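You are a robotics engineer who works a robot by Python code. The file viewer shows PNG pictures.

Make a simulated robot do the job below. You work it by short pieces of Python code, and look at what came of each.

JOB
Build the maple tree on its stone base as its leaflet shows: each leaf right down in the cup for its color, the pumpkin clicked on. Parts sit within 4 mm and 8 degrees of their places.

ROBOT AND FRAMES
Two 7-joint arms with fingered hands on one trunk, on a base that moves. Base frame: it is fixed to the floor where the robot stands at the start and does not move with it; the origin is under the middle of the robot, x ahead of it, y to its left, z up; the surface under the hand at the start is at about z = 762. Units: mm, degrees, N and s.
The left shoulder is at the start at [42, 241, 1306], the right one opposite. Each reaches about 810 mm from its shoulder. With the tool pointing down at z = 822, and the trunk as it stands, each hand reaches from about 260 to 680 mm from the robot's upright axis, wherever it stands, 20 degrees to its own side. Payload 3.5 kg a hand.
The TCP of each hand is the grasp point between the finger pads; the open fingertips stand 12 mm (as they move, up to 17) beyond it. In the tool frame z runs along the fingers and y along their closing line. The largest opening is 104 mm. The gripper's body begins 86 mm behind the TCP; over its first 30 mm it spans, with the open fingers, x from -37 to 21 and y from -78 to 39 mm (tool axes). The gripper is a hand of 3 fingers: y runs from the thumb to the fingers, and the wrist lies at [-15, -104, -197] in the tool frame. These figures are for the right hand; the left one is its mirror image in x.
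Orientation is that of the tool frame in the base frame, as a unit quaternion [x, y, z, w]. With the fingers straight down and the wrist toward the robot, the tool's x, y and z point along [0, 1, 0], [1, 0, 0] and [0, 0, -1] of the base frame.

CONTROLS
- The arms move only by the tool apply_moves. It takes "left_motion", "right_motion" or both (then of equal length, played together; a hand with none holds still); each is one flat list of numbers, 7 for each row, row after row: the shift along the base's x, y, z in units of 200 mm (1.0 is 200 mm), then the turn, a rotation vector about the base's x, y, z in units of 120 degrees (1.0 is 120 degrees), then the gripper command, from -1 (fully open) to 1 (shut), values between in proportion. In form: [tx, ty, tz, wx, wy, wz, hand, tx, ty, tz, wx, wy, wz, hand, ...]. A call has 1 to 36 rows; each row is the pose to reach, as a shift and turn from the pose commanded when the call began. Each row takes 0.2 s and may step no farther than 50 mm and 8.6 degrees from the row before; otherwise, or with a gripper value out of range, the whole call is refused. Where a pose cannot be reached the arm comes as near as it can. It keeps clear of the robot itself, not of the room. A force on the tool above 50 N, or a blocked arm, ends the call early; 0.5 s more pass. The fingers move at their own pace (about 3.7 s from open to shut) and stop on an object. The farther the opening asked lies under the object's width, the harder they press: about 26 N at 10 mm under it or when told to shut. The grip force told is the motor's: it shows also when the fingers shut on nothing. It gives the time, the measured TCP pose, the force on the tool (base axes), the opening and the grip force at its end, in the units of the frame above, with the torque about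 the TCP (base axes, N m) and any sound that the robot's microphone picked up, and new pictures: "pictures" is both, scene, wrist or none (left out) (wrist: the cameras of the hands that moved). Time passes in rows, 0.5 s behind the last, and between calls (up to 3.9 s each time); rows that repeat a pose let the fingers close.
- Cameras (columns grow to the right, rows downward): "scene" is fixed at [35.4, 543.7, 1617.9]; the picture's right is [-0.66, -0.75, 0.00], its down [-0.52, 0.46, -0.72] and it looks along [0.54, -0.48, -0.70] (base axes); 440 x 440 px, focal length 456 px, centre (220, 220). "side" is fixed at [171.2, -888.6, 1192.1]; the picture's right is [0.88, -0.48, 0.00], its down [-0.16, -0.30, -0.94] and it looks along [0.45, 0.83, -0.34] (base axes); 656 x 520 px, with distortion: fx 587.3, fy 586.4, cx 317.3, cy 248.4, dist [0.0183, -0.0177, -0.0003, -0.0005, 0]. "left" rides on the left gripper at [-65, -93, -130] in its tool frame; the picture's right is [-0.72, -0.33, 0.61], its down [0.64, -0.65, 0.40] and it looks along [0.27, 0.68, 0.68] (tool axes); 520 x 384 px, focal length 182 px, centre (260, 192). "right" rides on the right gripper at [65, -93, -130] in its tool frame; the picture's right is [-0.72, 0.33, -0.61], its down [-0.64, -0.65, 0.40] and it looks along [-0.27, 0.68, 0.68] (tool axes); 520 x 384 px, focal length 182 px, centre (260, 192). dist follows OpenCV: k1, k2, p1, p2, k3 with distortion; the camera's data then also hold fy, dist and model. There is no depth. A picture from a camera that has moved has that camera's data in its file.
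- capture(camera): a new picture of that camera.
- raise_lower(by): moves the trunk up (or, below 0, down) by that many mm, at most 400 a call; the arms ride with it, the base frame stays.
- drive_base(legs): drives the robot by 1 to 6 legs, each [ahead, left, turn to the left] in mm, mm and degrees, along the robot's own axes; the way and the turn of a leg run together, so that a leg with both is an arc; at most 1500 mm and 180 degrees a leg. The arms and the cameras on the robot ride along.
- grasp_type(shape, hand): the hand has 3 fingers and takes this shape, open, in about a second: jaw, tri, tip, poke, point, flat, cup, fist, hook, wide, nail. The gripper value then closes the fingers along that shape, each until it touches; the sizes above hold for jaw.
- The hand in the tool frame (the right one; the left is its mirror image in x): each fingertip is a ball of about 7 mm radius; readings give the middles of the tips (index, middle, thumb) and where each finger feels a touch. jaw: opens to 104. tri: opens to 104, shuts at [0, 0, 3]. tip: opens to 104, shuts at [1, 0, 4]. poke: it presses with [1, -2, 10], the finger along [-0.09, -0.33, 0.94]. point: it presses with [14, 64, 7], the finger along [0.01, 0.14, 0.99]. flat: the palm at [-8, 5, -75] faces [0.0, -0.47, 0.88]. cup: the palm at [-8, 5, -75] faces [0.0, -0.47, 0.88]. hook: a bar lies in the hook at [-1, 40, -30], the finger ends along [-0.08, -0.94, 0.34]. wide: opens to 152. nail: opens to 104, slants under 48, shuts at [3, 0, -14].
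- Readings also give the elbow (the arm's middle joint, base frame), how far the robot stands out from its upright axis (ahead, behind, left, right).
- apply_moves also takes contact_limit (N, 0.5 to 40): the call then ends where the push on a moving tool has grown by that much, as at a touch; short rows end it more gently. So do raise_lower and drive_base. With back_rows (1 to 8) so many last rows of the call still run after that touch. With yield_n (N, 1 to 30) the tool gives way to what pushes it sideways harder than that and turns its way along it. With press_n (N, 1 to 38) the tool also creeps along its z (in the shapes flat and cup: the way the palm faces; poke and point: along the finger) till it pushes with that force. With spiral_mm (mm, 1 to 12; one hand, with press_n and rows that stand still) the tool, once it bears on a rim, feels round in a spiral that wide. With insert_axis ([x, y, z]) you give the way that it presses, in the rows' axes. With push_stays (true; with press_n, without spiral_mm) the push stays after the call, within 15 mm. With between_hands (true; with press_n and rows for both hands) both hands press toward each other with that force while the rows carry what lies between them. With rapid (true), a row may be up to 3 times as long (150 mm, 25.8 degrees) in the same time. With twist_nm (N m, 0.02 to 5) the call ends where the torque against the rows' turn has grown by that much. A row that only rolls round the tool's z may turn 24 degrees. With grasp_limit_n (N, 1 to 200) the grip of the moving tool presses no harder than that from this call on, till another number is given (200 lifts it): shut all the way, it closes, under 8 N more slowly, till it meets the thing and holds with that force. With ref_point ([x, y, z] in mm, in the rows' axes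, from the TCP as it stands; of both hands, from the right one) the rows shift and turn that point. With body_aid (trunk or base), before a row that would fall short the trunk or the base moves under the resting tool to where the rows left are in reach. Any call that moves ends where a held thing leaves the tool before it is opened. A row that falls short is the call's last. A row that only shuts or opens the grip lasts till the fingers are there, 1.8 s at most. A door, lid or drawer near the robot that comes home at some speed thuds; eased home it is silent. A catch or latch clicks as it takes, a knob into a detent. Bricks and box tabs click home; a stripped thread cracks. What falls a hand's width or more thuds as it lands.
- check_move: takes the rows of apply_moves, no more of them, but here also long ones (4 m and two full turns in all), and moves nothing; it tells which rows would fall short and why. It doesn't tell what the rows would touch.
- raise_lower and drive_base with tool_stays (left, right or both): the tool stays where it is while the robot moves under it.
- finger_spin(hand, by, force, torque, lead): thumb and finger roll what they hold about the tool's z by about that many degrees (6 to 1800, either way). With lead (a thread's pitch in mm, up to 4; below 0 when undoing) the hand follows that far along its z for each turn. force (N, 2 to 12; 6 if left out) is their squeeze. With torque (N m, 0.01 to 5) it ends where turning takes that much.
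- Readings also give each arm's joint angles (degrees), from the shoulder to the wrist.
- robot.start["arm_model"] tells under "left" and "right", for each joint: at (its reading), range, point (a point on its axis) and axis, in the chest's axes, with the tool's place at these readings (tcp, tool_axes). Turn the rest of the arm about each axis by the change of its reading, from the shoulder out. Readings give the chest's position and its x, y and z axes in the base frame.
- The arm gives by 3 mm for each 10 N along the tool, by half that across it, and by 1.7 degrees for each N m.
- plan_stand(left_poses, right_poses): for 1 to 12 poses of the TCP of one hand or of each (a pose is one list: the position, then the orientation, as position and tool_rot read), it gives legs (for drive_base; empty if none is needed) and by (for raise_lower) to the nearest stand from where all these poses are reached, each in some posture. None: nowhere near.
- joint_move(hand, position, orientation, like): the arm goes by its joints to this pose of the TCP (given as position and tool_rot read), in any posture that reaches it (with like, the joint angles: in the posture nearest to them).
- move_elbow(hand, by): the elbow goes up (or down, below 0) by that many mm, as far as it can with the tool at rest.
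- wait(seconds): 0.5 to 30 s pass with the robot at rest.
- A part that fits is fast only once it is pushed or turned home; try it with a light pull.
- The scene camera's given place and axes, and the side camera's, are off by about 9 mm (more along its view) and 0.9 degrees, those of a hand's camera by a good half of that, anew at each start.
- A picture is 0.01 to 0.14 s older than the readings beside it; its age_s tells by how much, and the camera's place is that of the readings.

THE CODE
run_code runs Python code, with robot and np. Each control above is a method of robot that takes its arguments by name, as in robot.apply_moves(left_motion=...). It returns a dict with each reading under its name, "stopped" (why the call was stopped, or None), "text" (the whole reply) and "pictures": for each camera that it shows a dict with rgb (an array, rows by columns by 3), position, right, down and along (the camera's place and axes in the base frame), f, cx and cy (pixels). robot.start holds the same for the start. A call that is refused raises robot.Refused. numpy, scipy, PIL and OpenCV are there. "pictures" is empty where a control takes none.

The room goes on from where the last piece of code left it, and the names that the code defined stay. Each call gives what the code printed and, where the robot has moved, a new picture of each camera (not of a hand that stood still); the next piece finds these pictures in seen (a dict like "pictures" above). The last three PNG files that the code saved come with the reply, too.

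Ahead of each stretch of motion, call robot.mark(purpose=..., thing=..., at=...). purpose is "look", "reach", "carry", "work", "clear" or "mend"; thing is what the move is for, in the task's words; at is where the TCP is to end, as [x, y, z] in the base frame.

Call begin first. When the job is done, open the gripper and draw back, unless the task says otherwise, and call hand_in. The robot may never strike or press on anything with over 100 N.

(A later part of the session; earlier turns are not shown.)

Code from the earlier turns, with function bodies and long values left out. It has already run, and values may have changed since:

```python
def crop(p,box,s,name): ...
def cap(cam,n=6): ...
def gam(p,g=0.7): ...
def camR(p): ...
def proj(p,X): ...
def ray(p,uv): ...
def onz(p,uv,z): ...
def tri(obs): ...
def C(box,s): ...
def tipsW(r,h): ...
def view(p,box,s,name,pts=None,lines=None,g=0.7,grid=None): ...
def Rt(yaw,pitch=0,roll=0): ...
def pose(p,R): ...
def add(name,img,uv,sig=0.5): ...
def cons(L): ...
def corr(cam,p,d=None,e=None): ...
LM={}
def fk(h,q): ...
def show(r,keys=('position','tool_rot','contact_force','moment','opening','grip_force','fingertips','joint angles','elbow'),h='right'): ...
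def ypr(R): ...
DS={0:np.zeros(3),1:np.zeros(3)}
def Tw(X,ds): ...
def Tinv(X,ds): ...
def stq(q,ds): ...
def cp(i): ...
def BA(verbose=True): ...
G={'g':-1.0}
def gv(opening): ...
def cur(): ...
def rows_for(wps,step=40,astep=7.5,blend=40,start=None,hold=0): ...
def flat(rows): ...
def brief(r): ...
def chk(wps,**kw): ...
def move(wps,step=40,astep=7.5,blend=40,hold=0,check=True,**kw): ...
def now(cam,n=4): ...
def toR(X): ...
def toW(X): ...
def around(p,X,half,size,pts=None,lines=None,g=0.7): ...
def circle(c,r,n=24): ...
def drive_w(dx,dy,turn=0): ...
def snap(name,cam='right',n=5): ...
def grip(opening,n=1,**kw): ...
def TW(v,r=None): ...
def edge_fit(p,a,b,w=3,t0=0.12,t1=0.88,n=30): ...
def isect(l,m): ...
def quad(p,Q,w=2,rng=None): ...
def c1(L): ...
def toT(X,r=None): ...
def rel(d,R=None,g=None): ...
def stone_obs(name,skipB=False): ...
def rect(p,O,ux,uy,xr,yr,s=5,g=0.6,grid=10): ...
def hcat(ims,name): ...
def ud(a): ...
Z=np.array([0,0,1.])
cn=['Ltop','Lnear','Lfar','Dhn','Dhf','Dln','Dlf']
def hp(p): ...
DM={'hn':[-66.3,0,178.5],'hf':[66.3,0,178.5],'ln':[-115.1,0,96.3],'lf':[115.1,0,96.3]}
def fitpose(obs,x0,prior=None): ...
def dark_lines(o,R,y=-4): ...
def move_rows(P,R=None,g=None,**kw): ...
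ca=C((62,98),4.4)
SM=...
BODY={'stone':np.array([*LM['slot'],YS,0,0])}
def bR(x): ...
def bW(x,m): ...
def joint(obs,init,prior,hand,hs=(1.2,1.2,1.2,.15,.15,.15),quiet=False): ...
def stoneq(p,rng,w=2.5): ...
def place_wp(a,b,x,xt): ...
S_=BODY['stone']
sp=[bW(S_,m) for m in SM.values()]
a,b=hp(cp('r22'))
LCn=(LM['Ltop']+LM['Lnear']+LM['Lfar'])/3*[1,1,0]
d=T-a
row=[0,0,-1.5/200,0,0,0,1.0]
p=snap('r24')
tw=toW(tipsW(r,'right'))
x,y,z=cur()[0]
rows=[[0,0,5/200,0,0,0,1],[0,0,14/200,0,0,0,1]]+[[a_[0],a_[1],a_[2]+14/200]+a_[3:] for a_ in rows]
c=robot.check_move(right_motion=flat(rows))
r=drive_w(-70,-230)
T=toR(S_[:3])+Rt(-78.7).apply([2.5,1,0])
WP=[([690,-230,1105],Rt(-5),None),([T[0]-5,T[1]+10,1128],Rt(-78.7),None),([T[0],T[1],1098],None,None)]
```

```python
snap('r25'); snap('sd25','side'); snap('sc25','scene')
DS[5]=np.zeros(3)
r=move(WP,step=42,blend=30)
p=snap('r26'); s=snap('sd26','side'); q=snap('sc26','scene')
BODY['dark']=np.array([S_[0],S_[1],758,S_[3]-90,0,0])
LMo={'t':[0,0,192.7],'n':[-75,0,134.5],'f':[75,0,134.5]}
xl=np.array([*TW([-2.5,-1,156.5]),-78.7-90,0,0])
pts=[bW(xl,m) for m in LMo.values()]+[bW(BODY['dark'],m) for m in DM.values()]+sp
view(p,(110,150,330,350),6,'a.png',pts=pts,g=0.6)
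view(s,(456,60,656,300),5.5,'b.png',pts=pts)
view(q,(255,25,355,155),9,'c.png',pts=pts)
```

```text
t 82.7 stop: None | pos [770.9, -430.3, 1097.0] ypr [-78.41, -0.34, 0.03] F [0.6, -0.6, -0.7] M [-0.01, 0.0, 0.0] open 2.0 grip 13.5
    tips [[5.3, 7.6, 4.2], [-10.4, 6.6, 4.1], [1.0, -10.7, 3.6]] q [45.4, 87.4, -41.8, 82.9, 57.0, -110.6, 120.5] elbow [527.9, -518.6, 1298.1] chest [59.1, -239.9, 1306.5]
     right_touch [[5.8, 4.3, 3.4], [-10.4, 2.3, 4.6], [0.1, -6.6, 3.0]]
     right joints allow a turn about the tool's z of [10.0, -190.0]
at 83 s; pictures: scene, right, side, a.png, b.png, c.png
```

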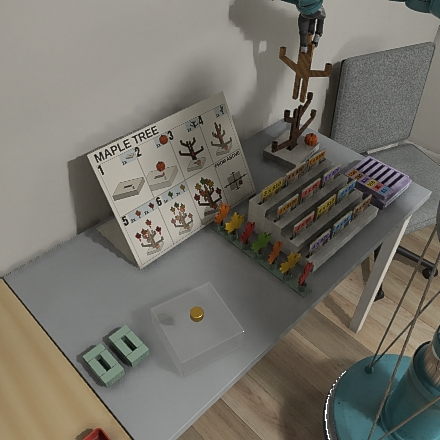

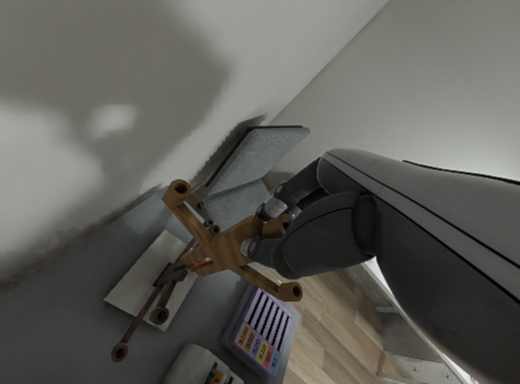

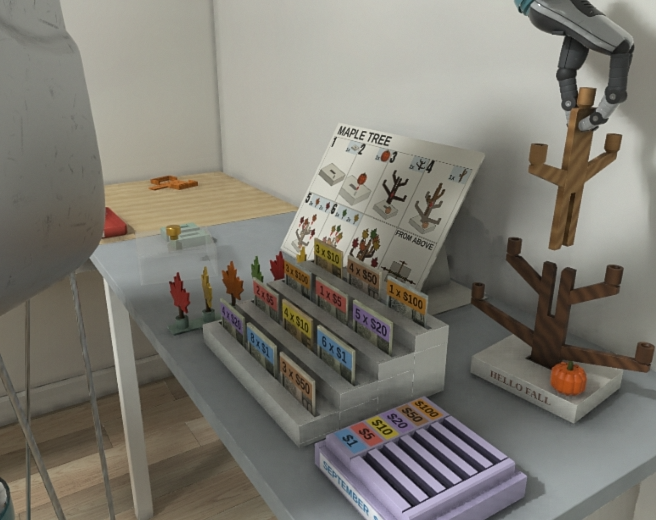

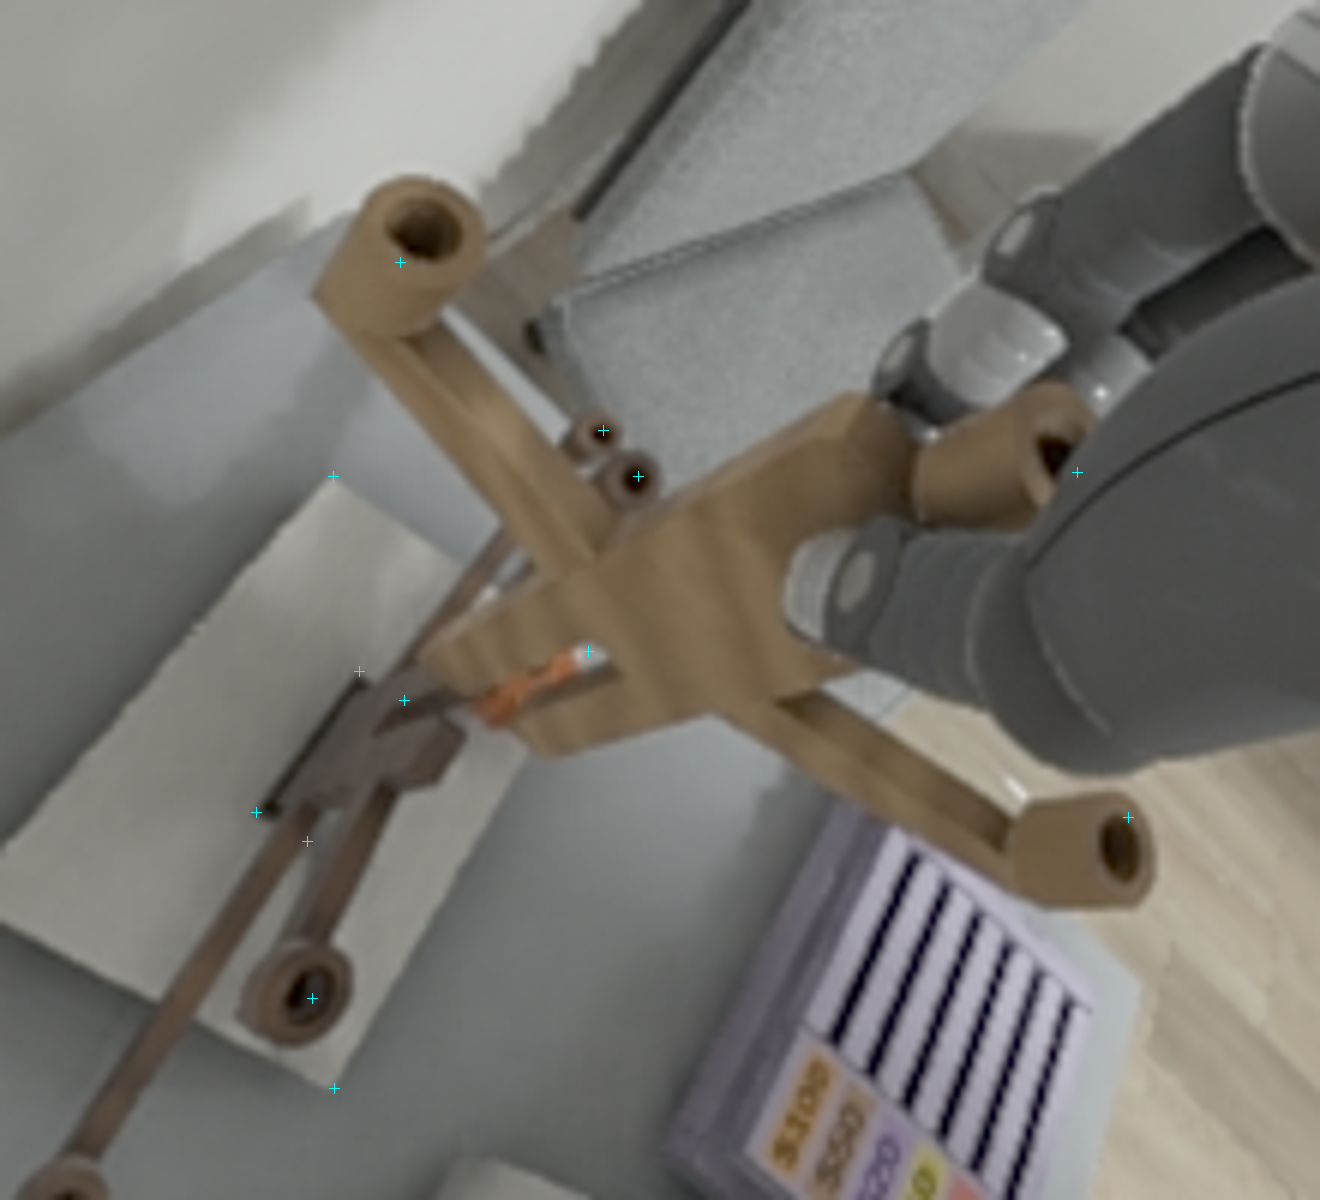

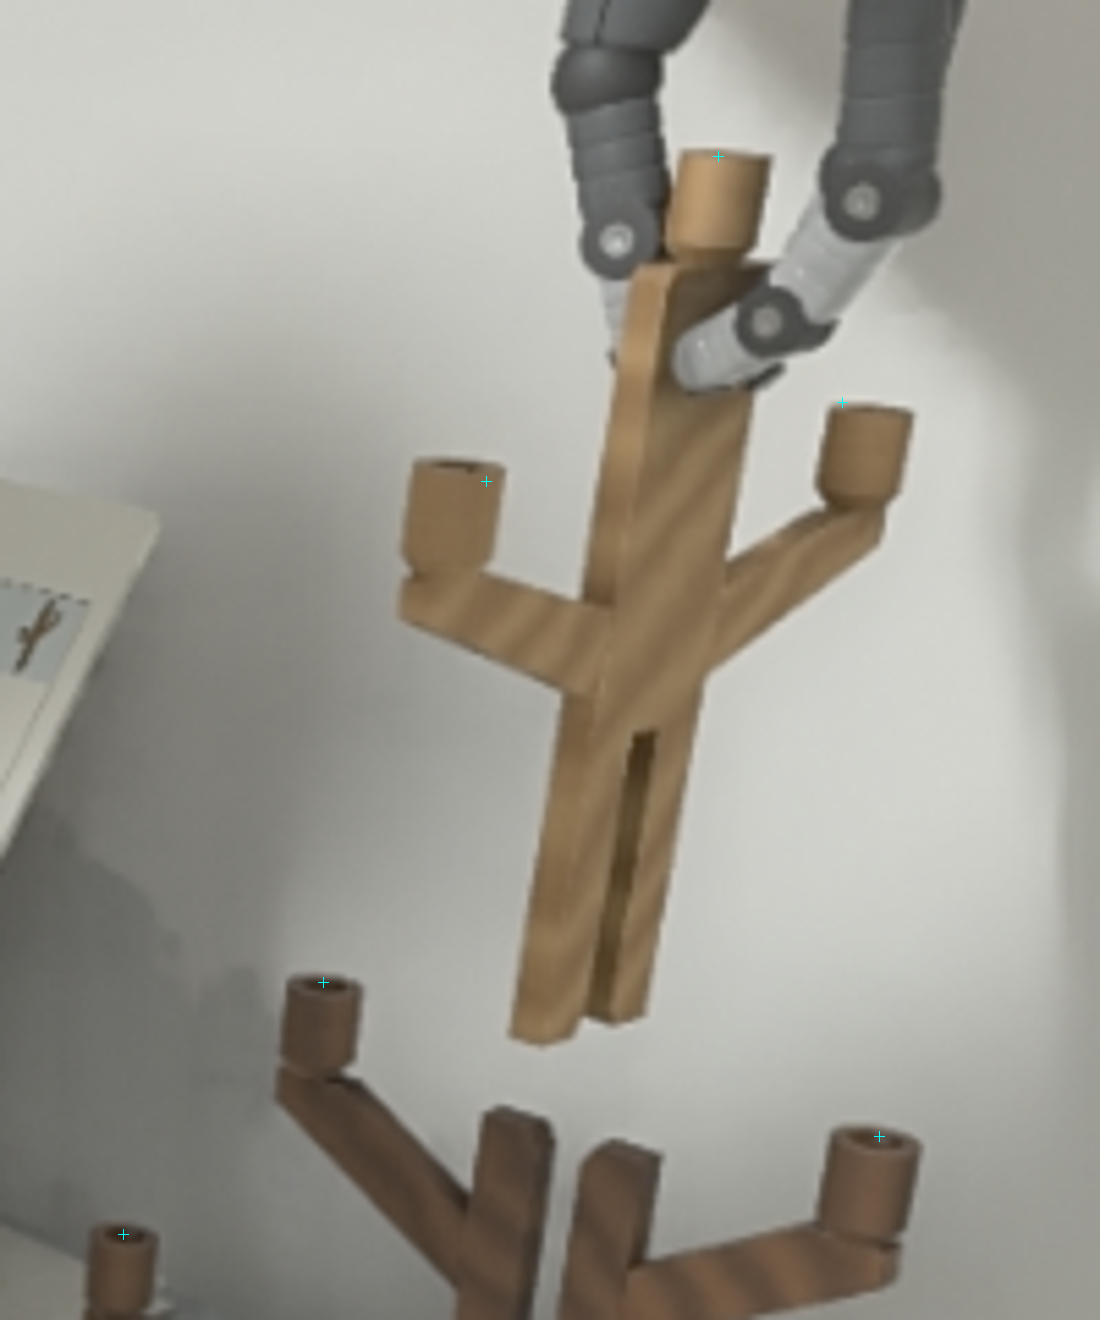

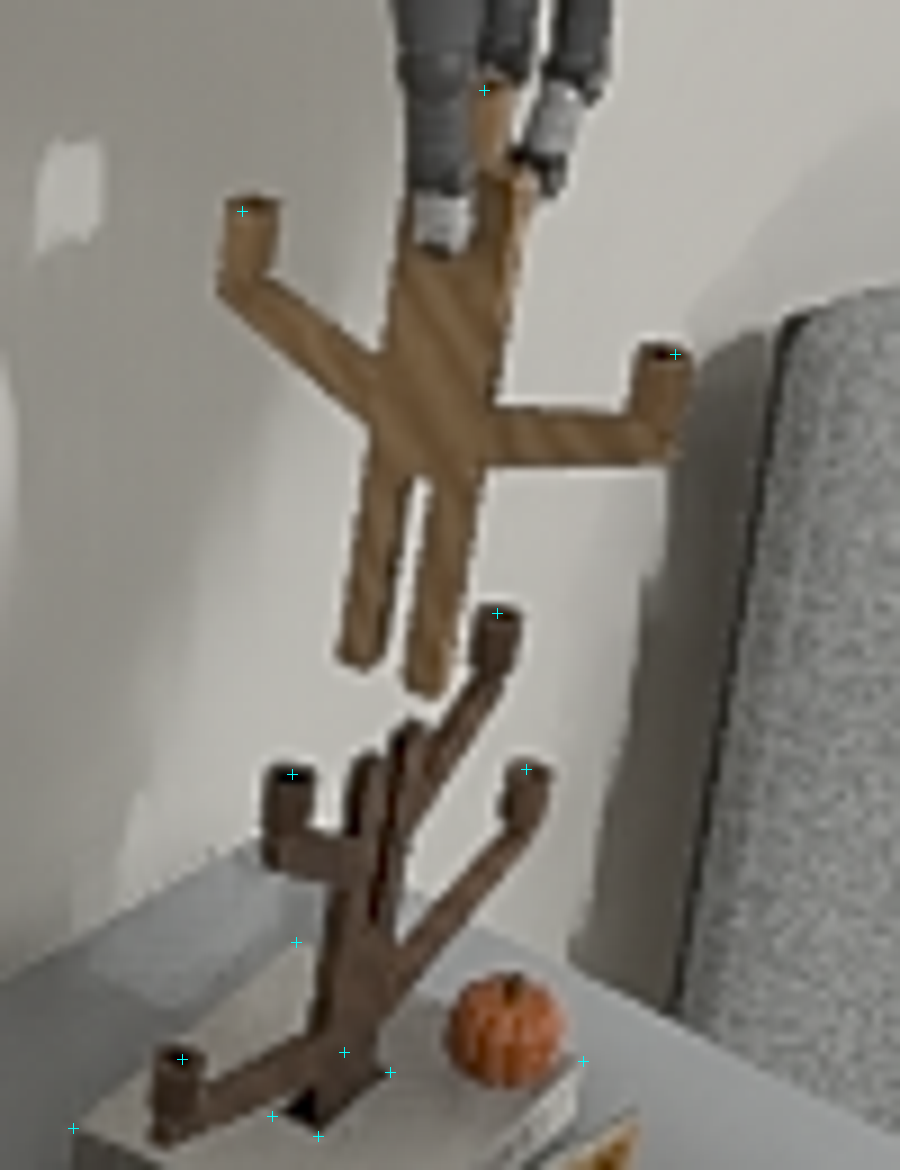

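```python
ca=C((110,150),6); cb=C((456,60),5.5); cc=C((255,25),9)
hl=[('h','light',LMo['n'],ca(425,226),.4),('h','light',LMo['f'],ca(1123,852),.4),('h','light',LMo['t'],ca(1060,452),1),('h','light',[-20,-4,0],ca(420,660),1),('h','light',[20,-4,0],ca(550,760),.7)]
obs=hl+[(s,'light',LMo['t'],cb(727,153),.3),(s,'light',LMo['f'],cb(459,464),.3),(s,'light',LMo['n'],cb(872,408),.3),(s,'light',[4.8,4,70],cb(634,733),.5),(s,'light',[-4.8,4,70],cb(657,729),.5),
(s,'light',[20,-4,0],cb(507,1038),.5),(s,'light',[20,4,0],cb(542,1048),.6),(s,'light',[-20,4,0],cb(645,1018),.5),
(q,'light',LMo['n'],cc(253,203),.4),(q,'light',LMo['f'],cc(664,353),.4),(q,'light',[-13,0,0],cc(357,666),.5),(q,'light',[13,0,0],cc(425,693),.5),
('h','dark',DM['hn'],ca(307,992),.4),('h','dark',DM['hf'],ca(636,478),.4),('h','dark',DM['lf'],ca(601,432),.4),
(s,'dark',DM['hn'],cb(324,984),.3),(s,'dark',DM['hf'],cb(877,1138),.3),(s,'dark',DM['ln'],cb(124,1234),.3),(s,'dark',DM['lf'],(444+1213/6,222+738/6),.3),
(q,'dark',DM['hn'],cc(291,775),.4),(q,'dark',DM['hf'],cc(499,613),.4),(q,'dark',DM['ln'],cc(180,1058),.4),(q,'dark',DM['lf'],cc(528,769),.4),
('h','stone',SM['B2'],ca(328,477),.5),('h','stone',SM['B4'],ca(326,1088),.5)]
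out,h=joint(obs,dict(stone=BODY['stone'],dark=BODY['dark'],light=xl),dict(stone=[.4,.4,.3,.2,.02,.02],dark=[.5,.5,.5,1,1,1],light=[20,20,20,10,10,10]),p,hs=(2,2,2,.2,.2,.2))
BODY['dark']=out['dark'];BODY['light']=out['light']; a,b=hp(h); print(a,ypr(b)); print(bW(BODY['dark'],[0,0,160]))
```

```text
res [-0.1, 0.3, -0.7, -0.5, 1.3, -0.1, -0.4, -0.4, -0.4, 0.5, -0.4, -1.2, 0.3, -0.5, 0.5, -0.1, -0.8, 0.9, 0.2, 0.3, 0.4, 0.5, -0.8, 0.5, 0.2, 0.1, 0.1, 0.7, -0.2, 0.2, 0.5, 0.0, -0.0, 0.2, -0.3, 1.0, 0.0, -0.4, 0.4, -0.2, -0.2, -0.6, 0.2, -0.2, 0.2, 0.0, 0.6, 0.6, 0.2, 0.1, -0.0, 0.4, 0.1, 0.3, 0.2, 0.5, 0.6, -0.4, 0.8, -0.2]
hand d [0.52, 0.74, -0.79, -0.1, -0.11, 0.09]
stone [765.36, -430.4, 777.24, 11.32, 0.0, -0.0] sd [0.37, 0.36, 0.3, 0.18, 0.02, 0.02]
dark [765.27, -430.56, 757.9, -79.07, -0.01, 0.08] sd [0.43, 0.3, 0.2, 0.16, 0.1, 0.19]
light [766.07, -427.54, 941.61, -173.95, -1.11, -0.61] sd [0.4, 0.39, 0.17, 0.16, 0.14, 0.15]
[ 770.2 -429.8 1097. ] [-78.32, -0.16, 0.07]
[ 765.  -430.6  917.9]
at 83 s; pictures: none, as the robot has not moved
```

```python
D_=BODY['dark']; xt=np.array([765.1,-430.6,923,D_[3]-90+0.1,0,0])
w1=place_wp(a,b,BODY['light'],xt); xt[2]=853; w2=place_wp(a,b,BODY['light'],xt)
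r=move([w1,w2],step=14,astep=2.5,blend=4)
p=snap('r27'); s=snap('sd27','side'); q=snap('sc27','scene')
def light_lines(x,y):
    half=[(0,70),(4.8,70),(4.8,4),(8,0),(20,0),(20,80),(84,103),(84,112),(66,112),(20,100),(20,166),(16,170),(0,170)]
    return [np.array([bW(x,[s_*u,y,z]) for u,z in half]) for s_ in(1,-1)]
pts=[bW(xt,m) for m in LMo.values()]+[bW(BODY['dark'],m) for m in DM.values()]
view(p,(110,164,330,384),6,'a.png',pts=pts,lines=light_lines(xt,-4),g=0.6)
view(s,(496,140,636,330),7,'b.png',pts=pts,lines=light_lines(xt,4))
view(q,(255,45,345,155),11,'c.png',pts=pts,lines=light_lines(xt,-4))
```

```text
t 84.9 stop: None | pos [765.8, -434.0, 1008.0] ypr [-73.68, 0.73, 1.05] F [-0.1, 0.7, -0.8] M [0.03, 0.01, 0.02] open 2.0 grip 14.2
    tips [[5.3, 7.6, 4.2], [-10.4, 6.6, 4.1], [1.0, -10.7, 3.6]] q [36.0, 87.3, -49.5, 84.9, 58.0, -94.6, 127.5] elbow [526.4, -522.0, 1287.0] chest [58.8, -240.0, 1306.5]
     right_touch [[5.9, 4.3, 3.5], [-9.4, 1.5, 3.7], [-0.5, -6.1, 2.9]]
     right joints allow a turn about the tool's z of [70.0, -180.0]
at 85 s; pictures: scene, right, side, a.png, b.png, c.png
```

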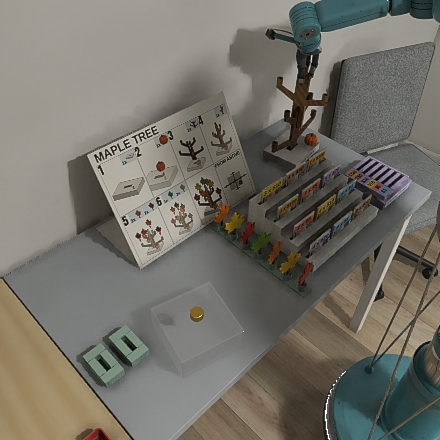

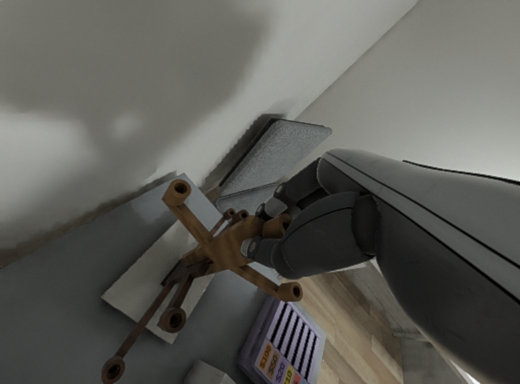

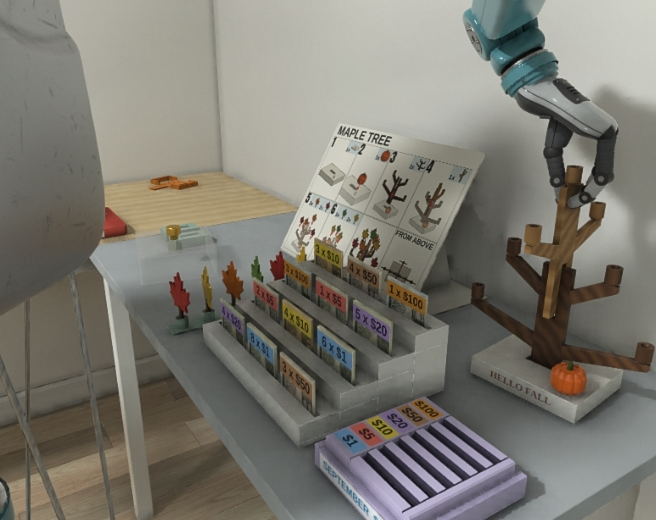

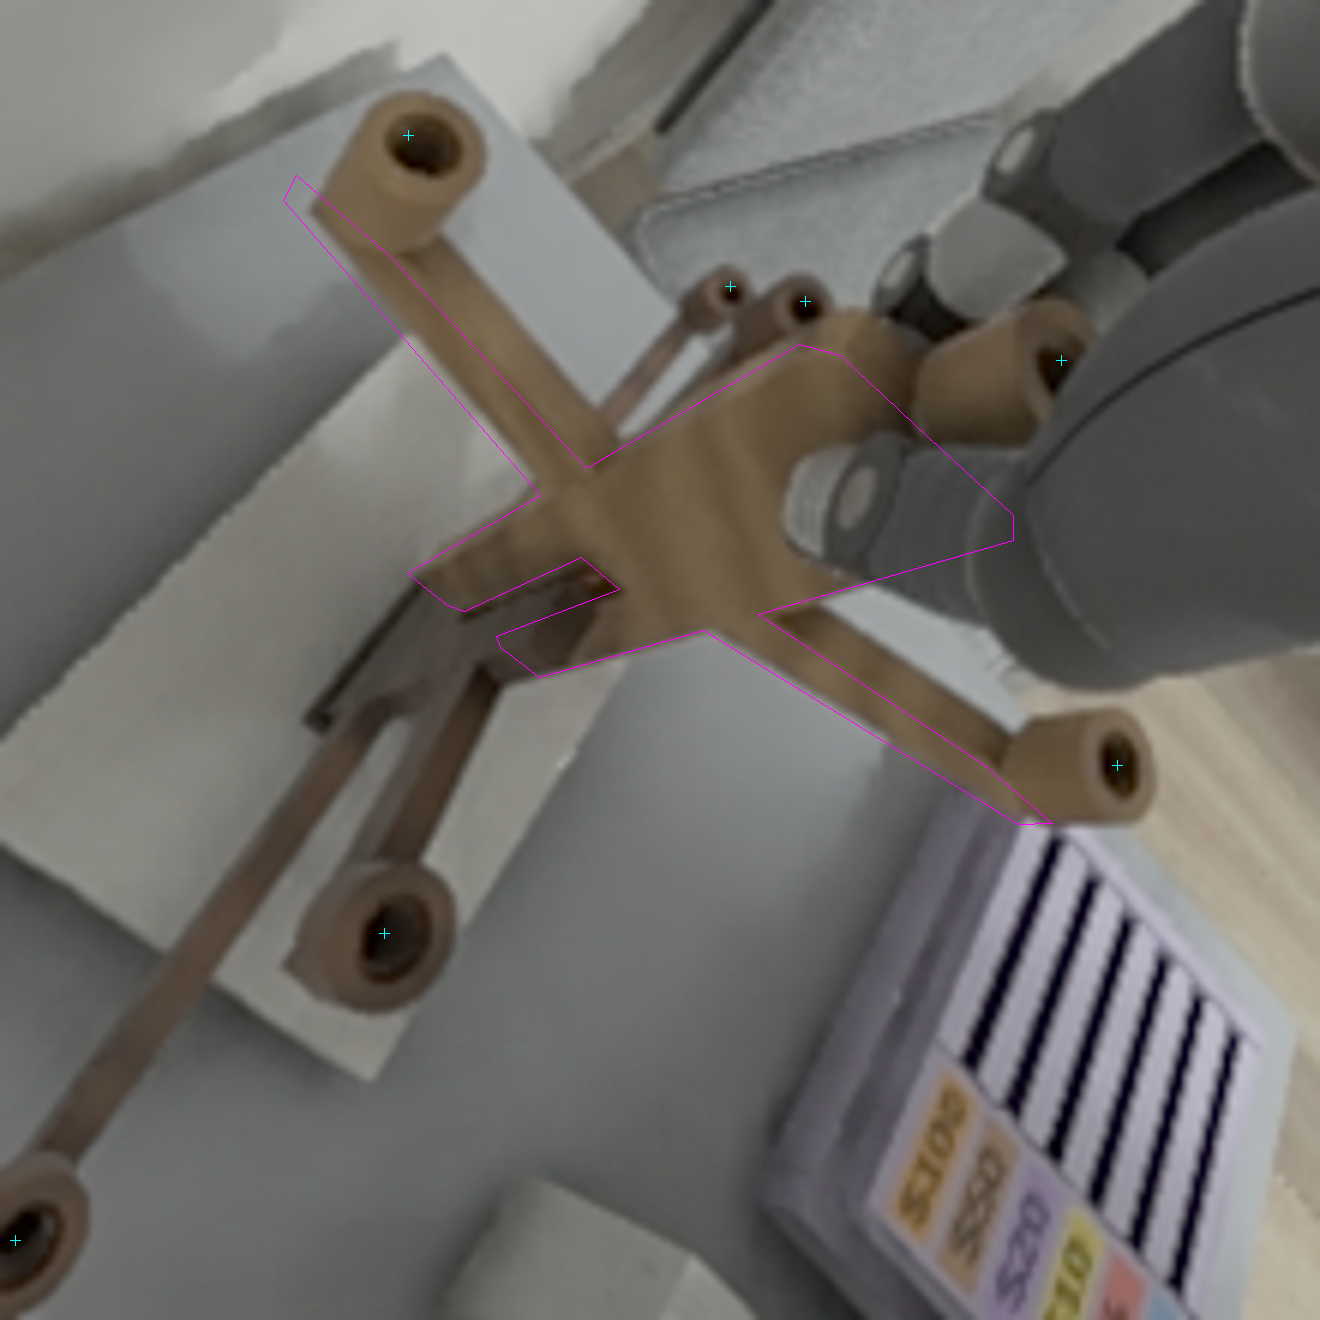

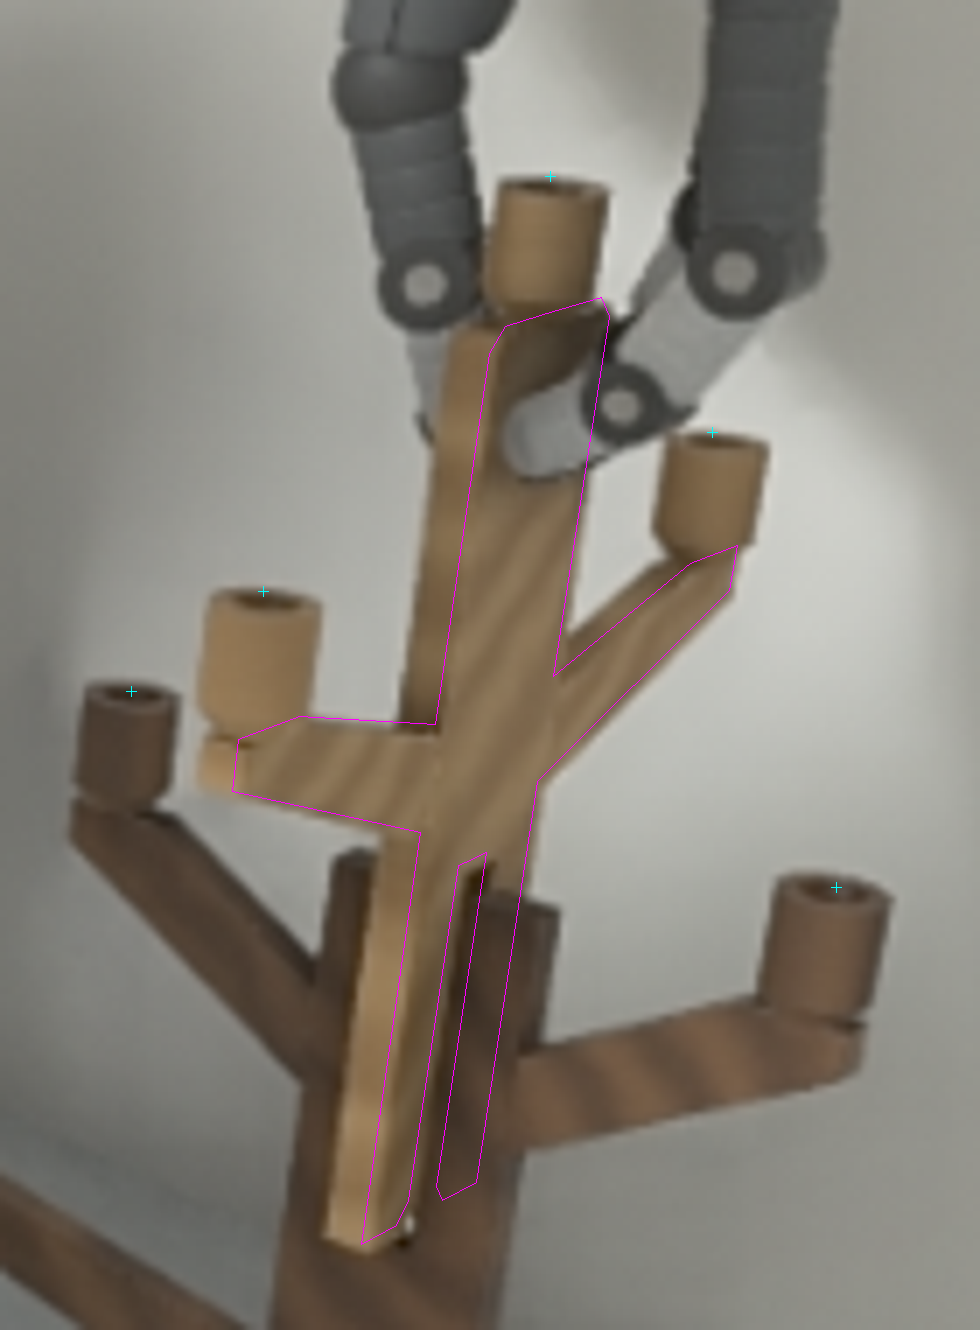

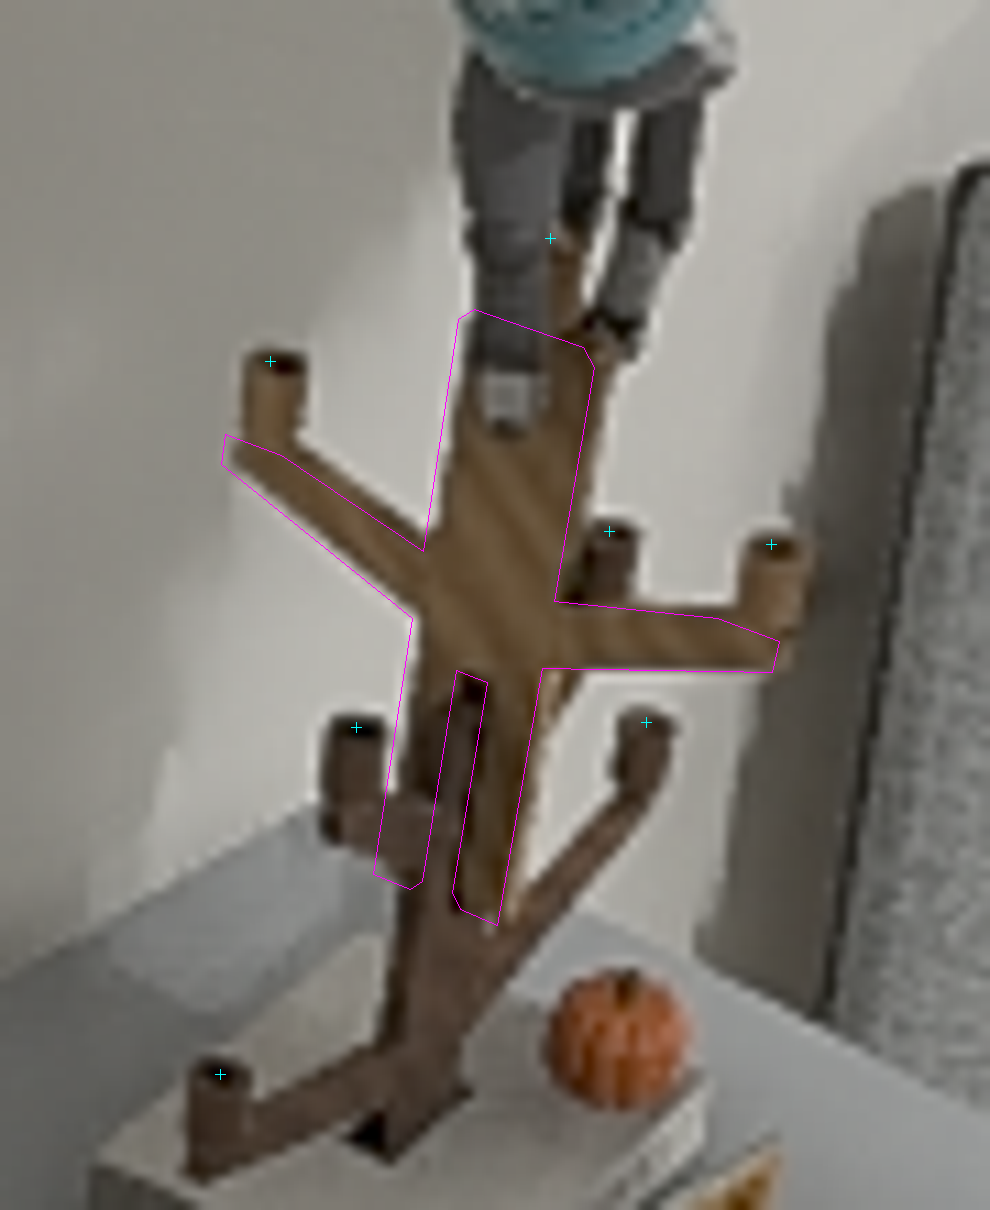

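```python
robot.mark(purpose='work',thing='light trunk plate',at=[766,-434,934])
r=move([rel([0.7,0.1,-3]),rel([0.7,0.1,-81])],step=5,blend=0.1,contact_limit=5)
p=snap('r28'); s=snap('sd28','side'); q=snap('sc28','scene')
xt[2]=852+r['right_position'][2]-1008; print(xt)
pts=[bW(xt,m) for m in LMo.values()]+[bW(BODY['dark'],m) for m in DM.values()]
view(s,(456,205,656,425),6,'b.png',pts=pts+sp[:4],lines=light_lines(xt,4))
view(q,(255,65,345,175),9,'c.png',pts=pts)
```

```text
t 89.1 stop: stopped in row 18 (right hand): the force on the tool changed by as much as was asked; the commanded pose now lies on the row's line, as far along as the tool got | pos [765.8, -433.3, 934.4] ypr [-73.68, 0.73, 1.05] F [1.3, 0.3, 1.5] M [0.0, -0.02, -0.03] open 2.6 grip 13.7
    tips [[6.2, 8.7, 3.6], [-10.9, 7.3, 4.0], [0.0, -11.3, 2.6]] q [32.1, 80.1, -52.7, 77.4, 54.3, -87.0, 130.1] elbow [526.4, -506.1, 1249.4] chest [58.6, -240.4, 1307.1]
     right_touch [[5.8, 3.0, 4.2], [-10.5, 1.0, 3.7], [0.1, -6.7, 2.8]]
     right joints allow a turn about the tool's z of [50.0, -170.0]
     stopped in row 18 (right hand) the force on the tool changed by as much as was asked; the commanded pose now lies on the row's line, as far along as the tool got
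[ 765.1 -430.6  778.4 -169.     0.     0. ]
at 89 s; pictures: scene, right, side, b.png, c.png
```

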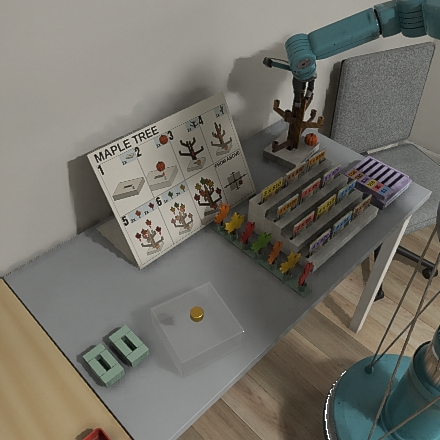

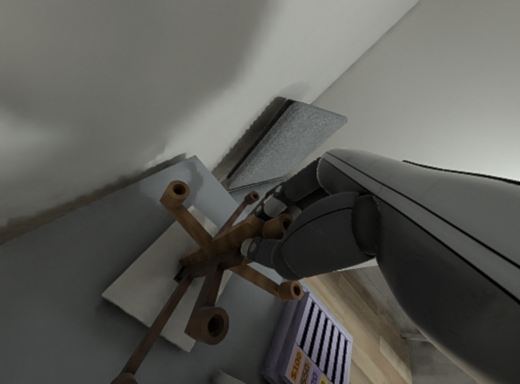

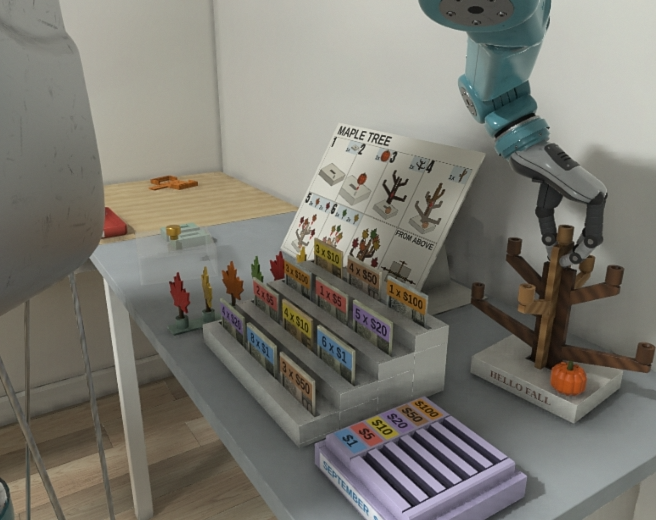

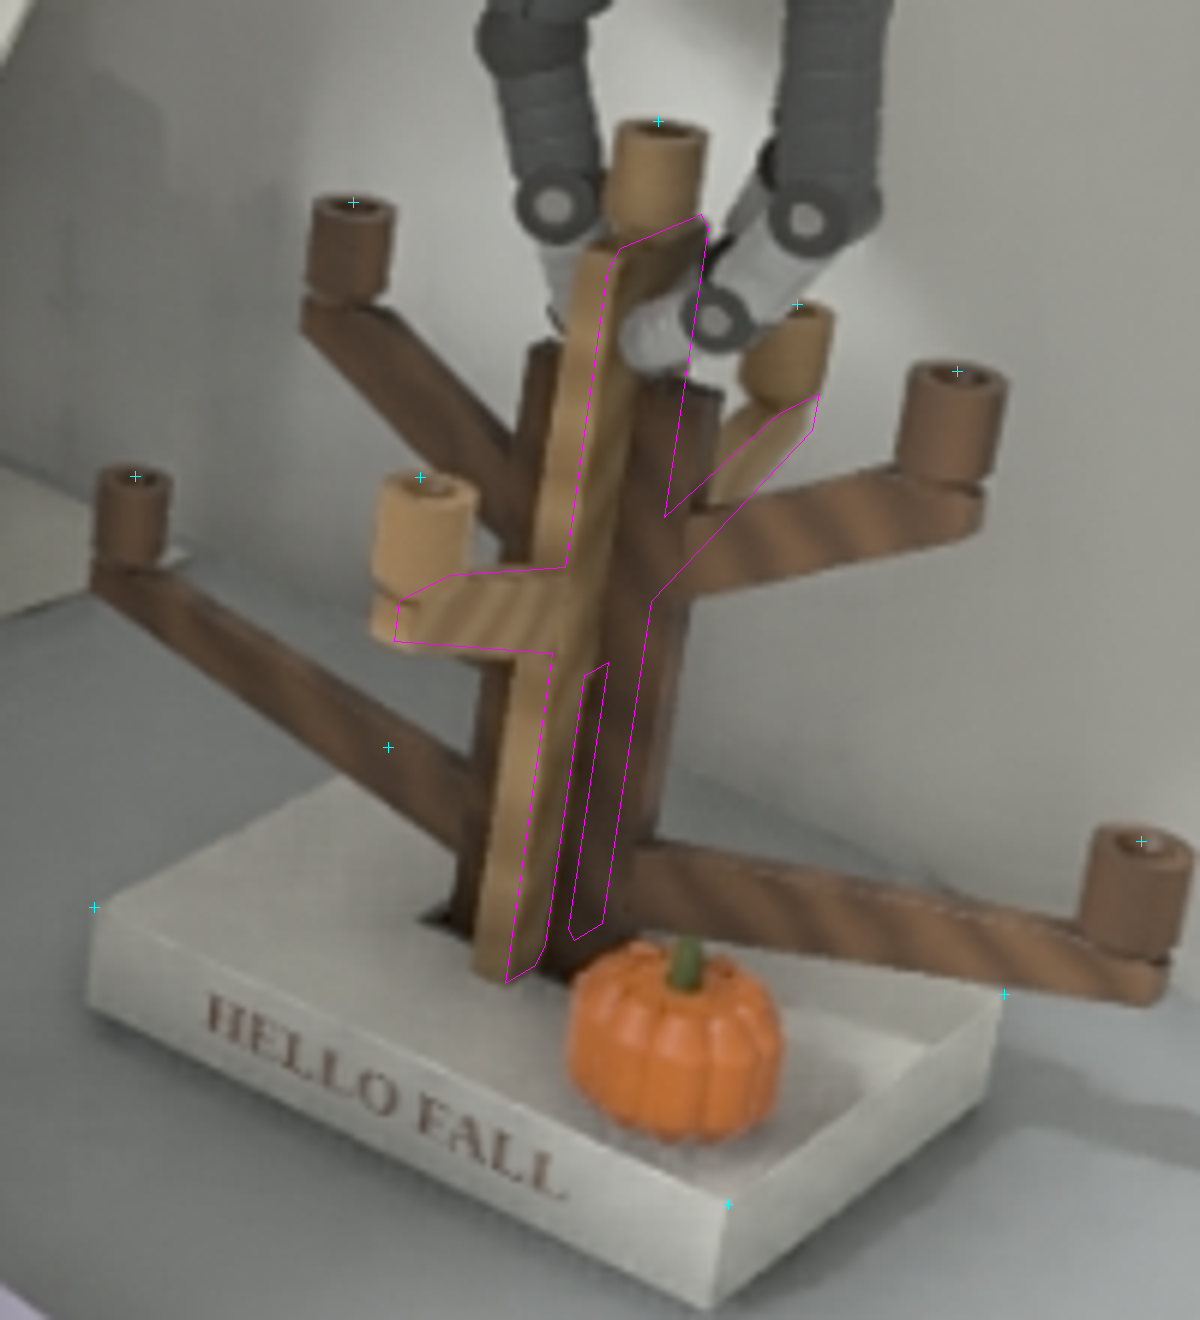

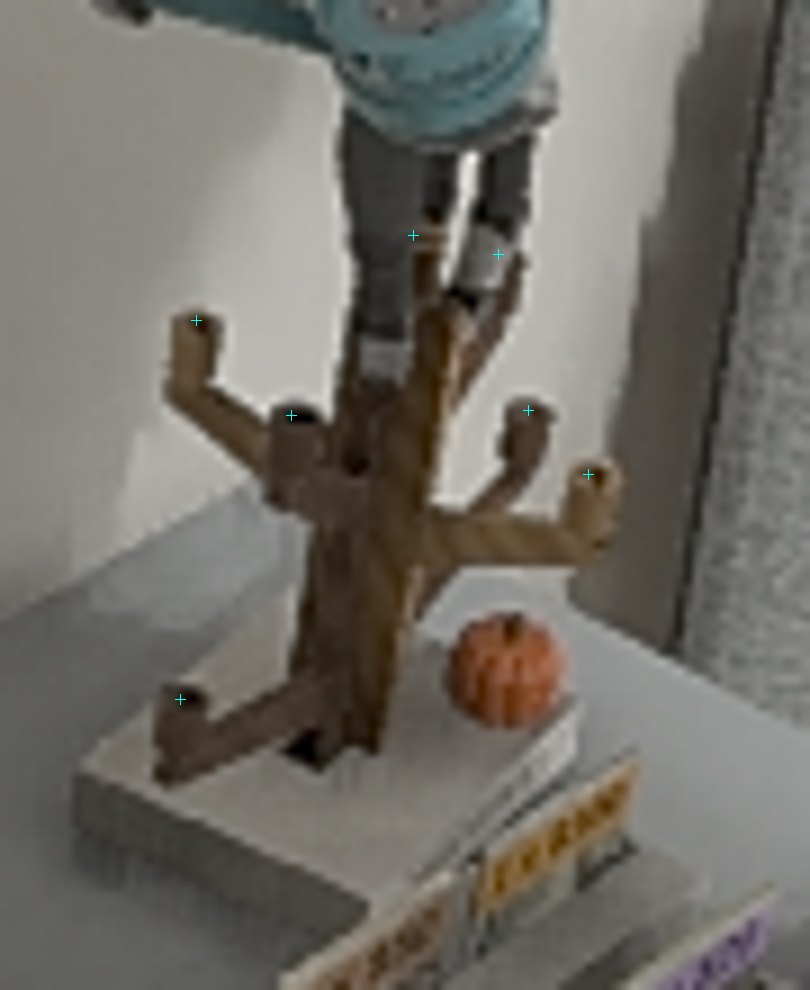

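```python
for n in ['red1','yel1','gr','yel2','or2']: print(n,LM[n])
idx=np.array([0,1,3,5,6]); Pm=np.array([LM[n] for n in ['red1','yel1','gr','yel2','or2']])
A=np.stack([np.ones(5),idx],1); co=np.linalg.lstsq(A,Pm,rcond=None)[0]; print(co.round(2).tolist())
LP=[co[0]+i*co[1] for i in range(7)]
view(cp('r25'),(0,265,240,384),5.5,'a.png',lines=[[x,x+[0,0,70]] for x in LP],g=0.55)
view(cp('sd25'),(160,240,320,345),8,'b.png',lines=[[x,x+[0,0,70]] for x in LP])
hcat([rect(cp('sd25'),LP[0]*[1,1,0],ud(-65),Z,(-35,35),(750,845),7),rect(cp('sd25'),LP[2]*[1,1,0],ud(-65),Z,(-35,35),(750,845),7),rect(cp('sc25'),LP[1]*[1,1,0],ud(-100),Z,(-35,35),(750,845),7)],'c.png')
```

```text
red1 [381.4 -44.4 769.4]
yel1 [427.1 -41.5 769.5]
gr [515.5 -37.2 769.3]
yel2 [606.1 -32.3 769.4]
or2 [651.9 -30.8 769.2]
[[381.42, -44.07, 769.44], [44.99, 2.27, -0.03]]
at 89 s; pictures: a.png, b.png, c.png
```

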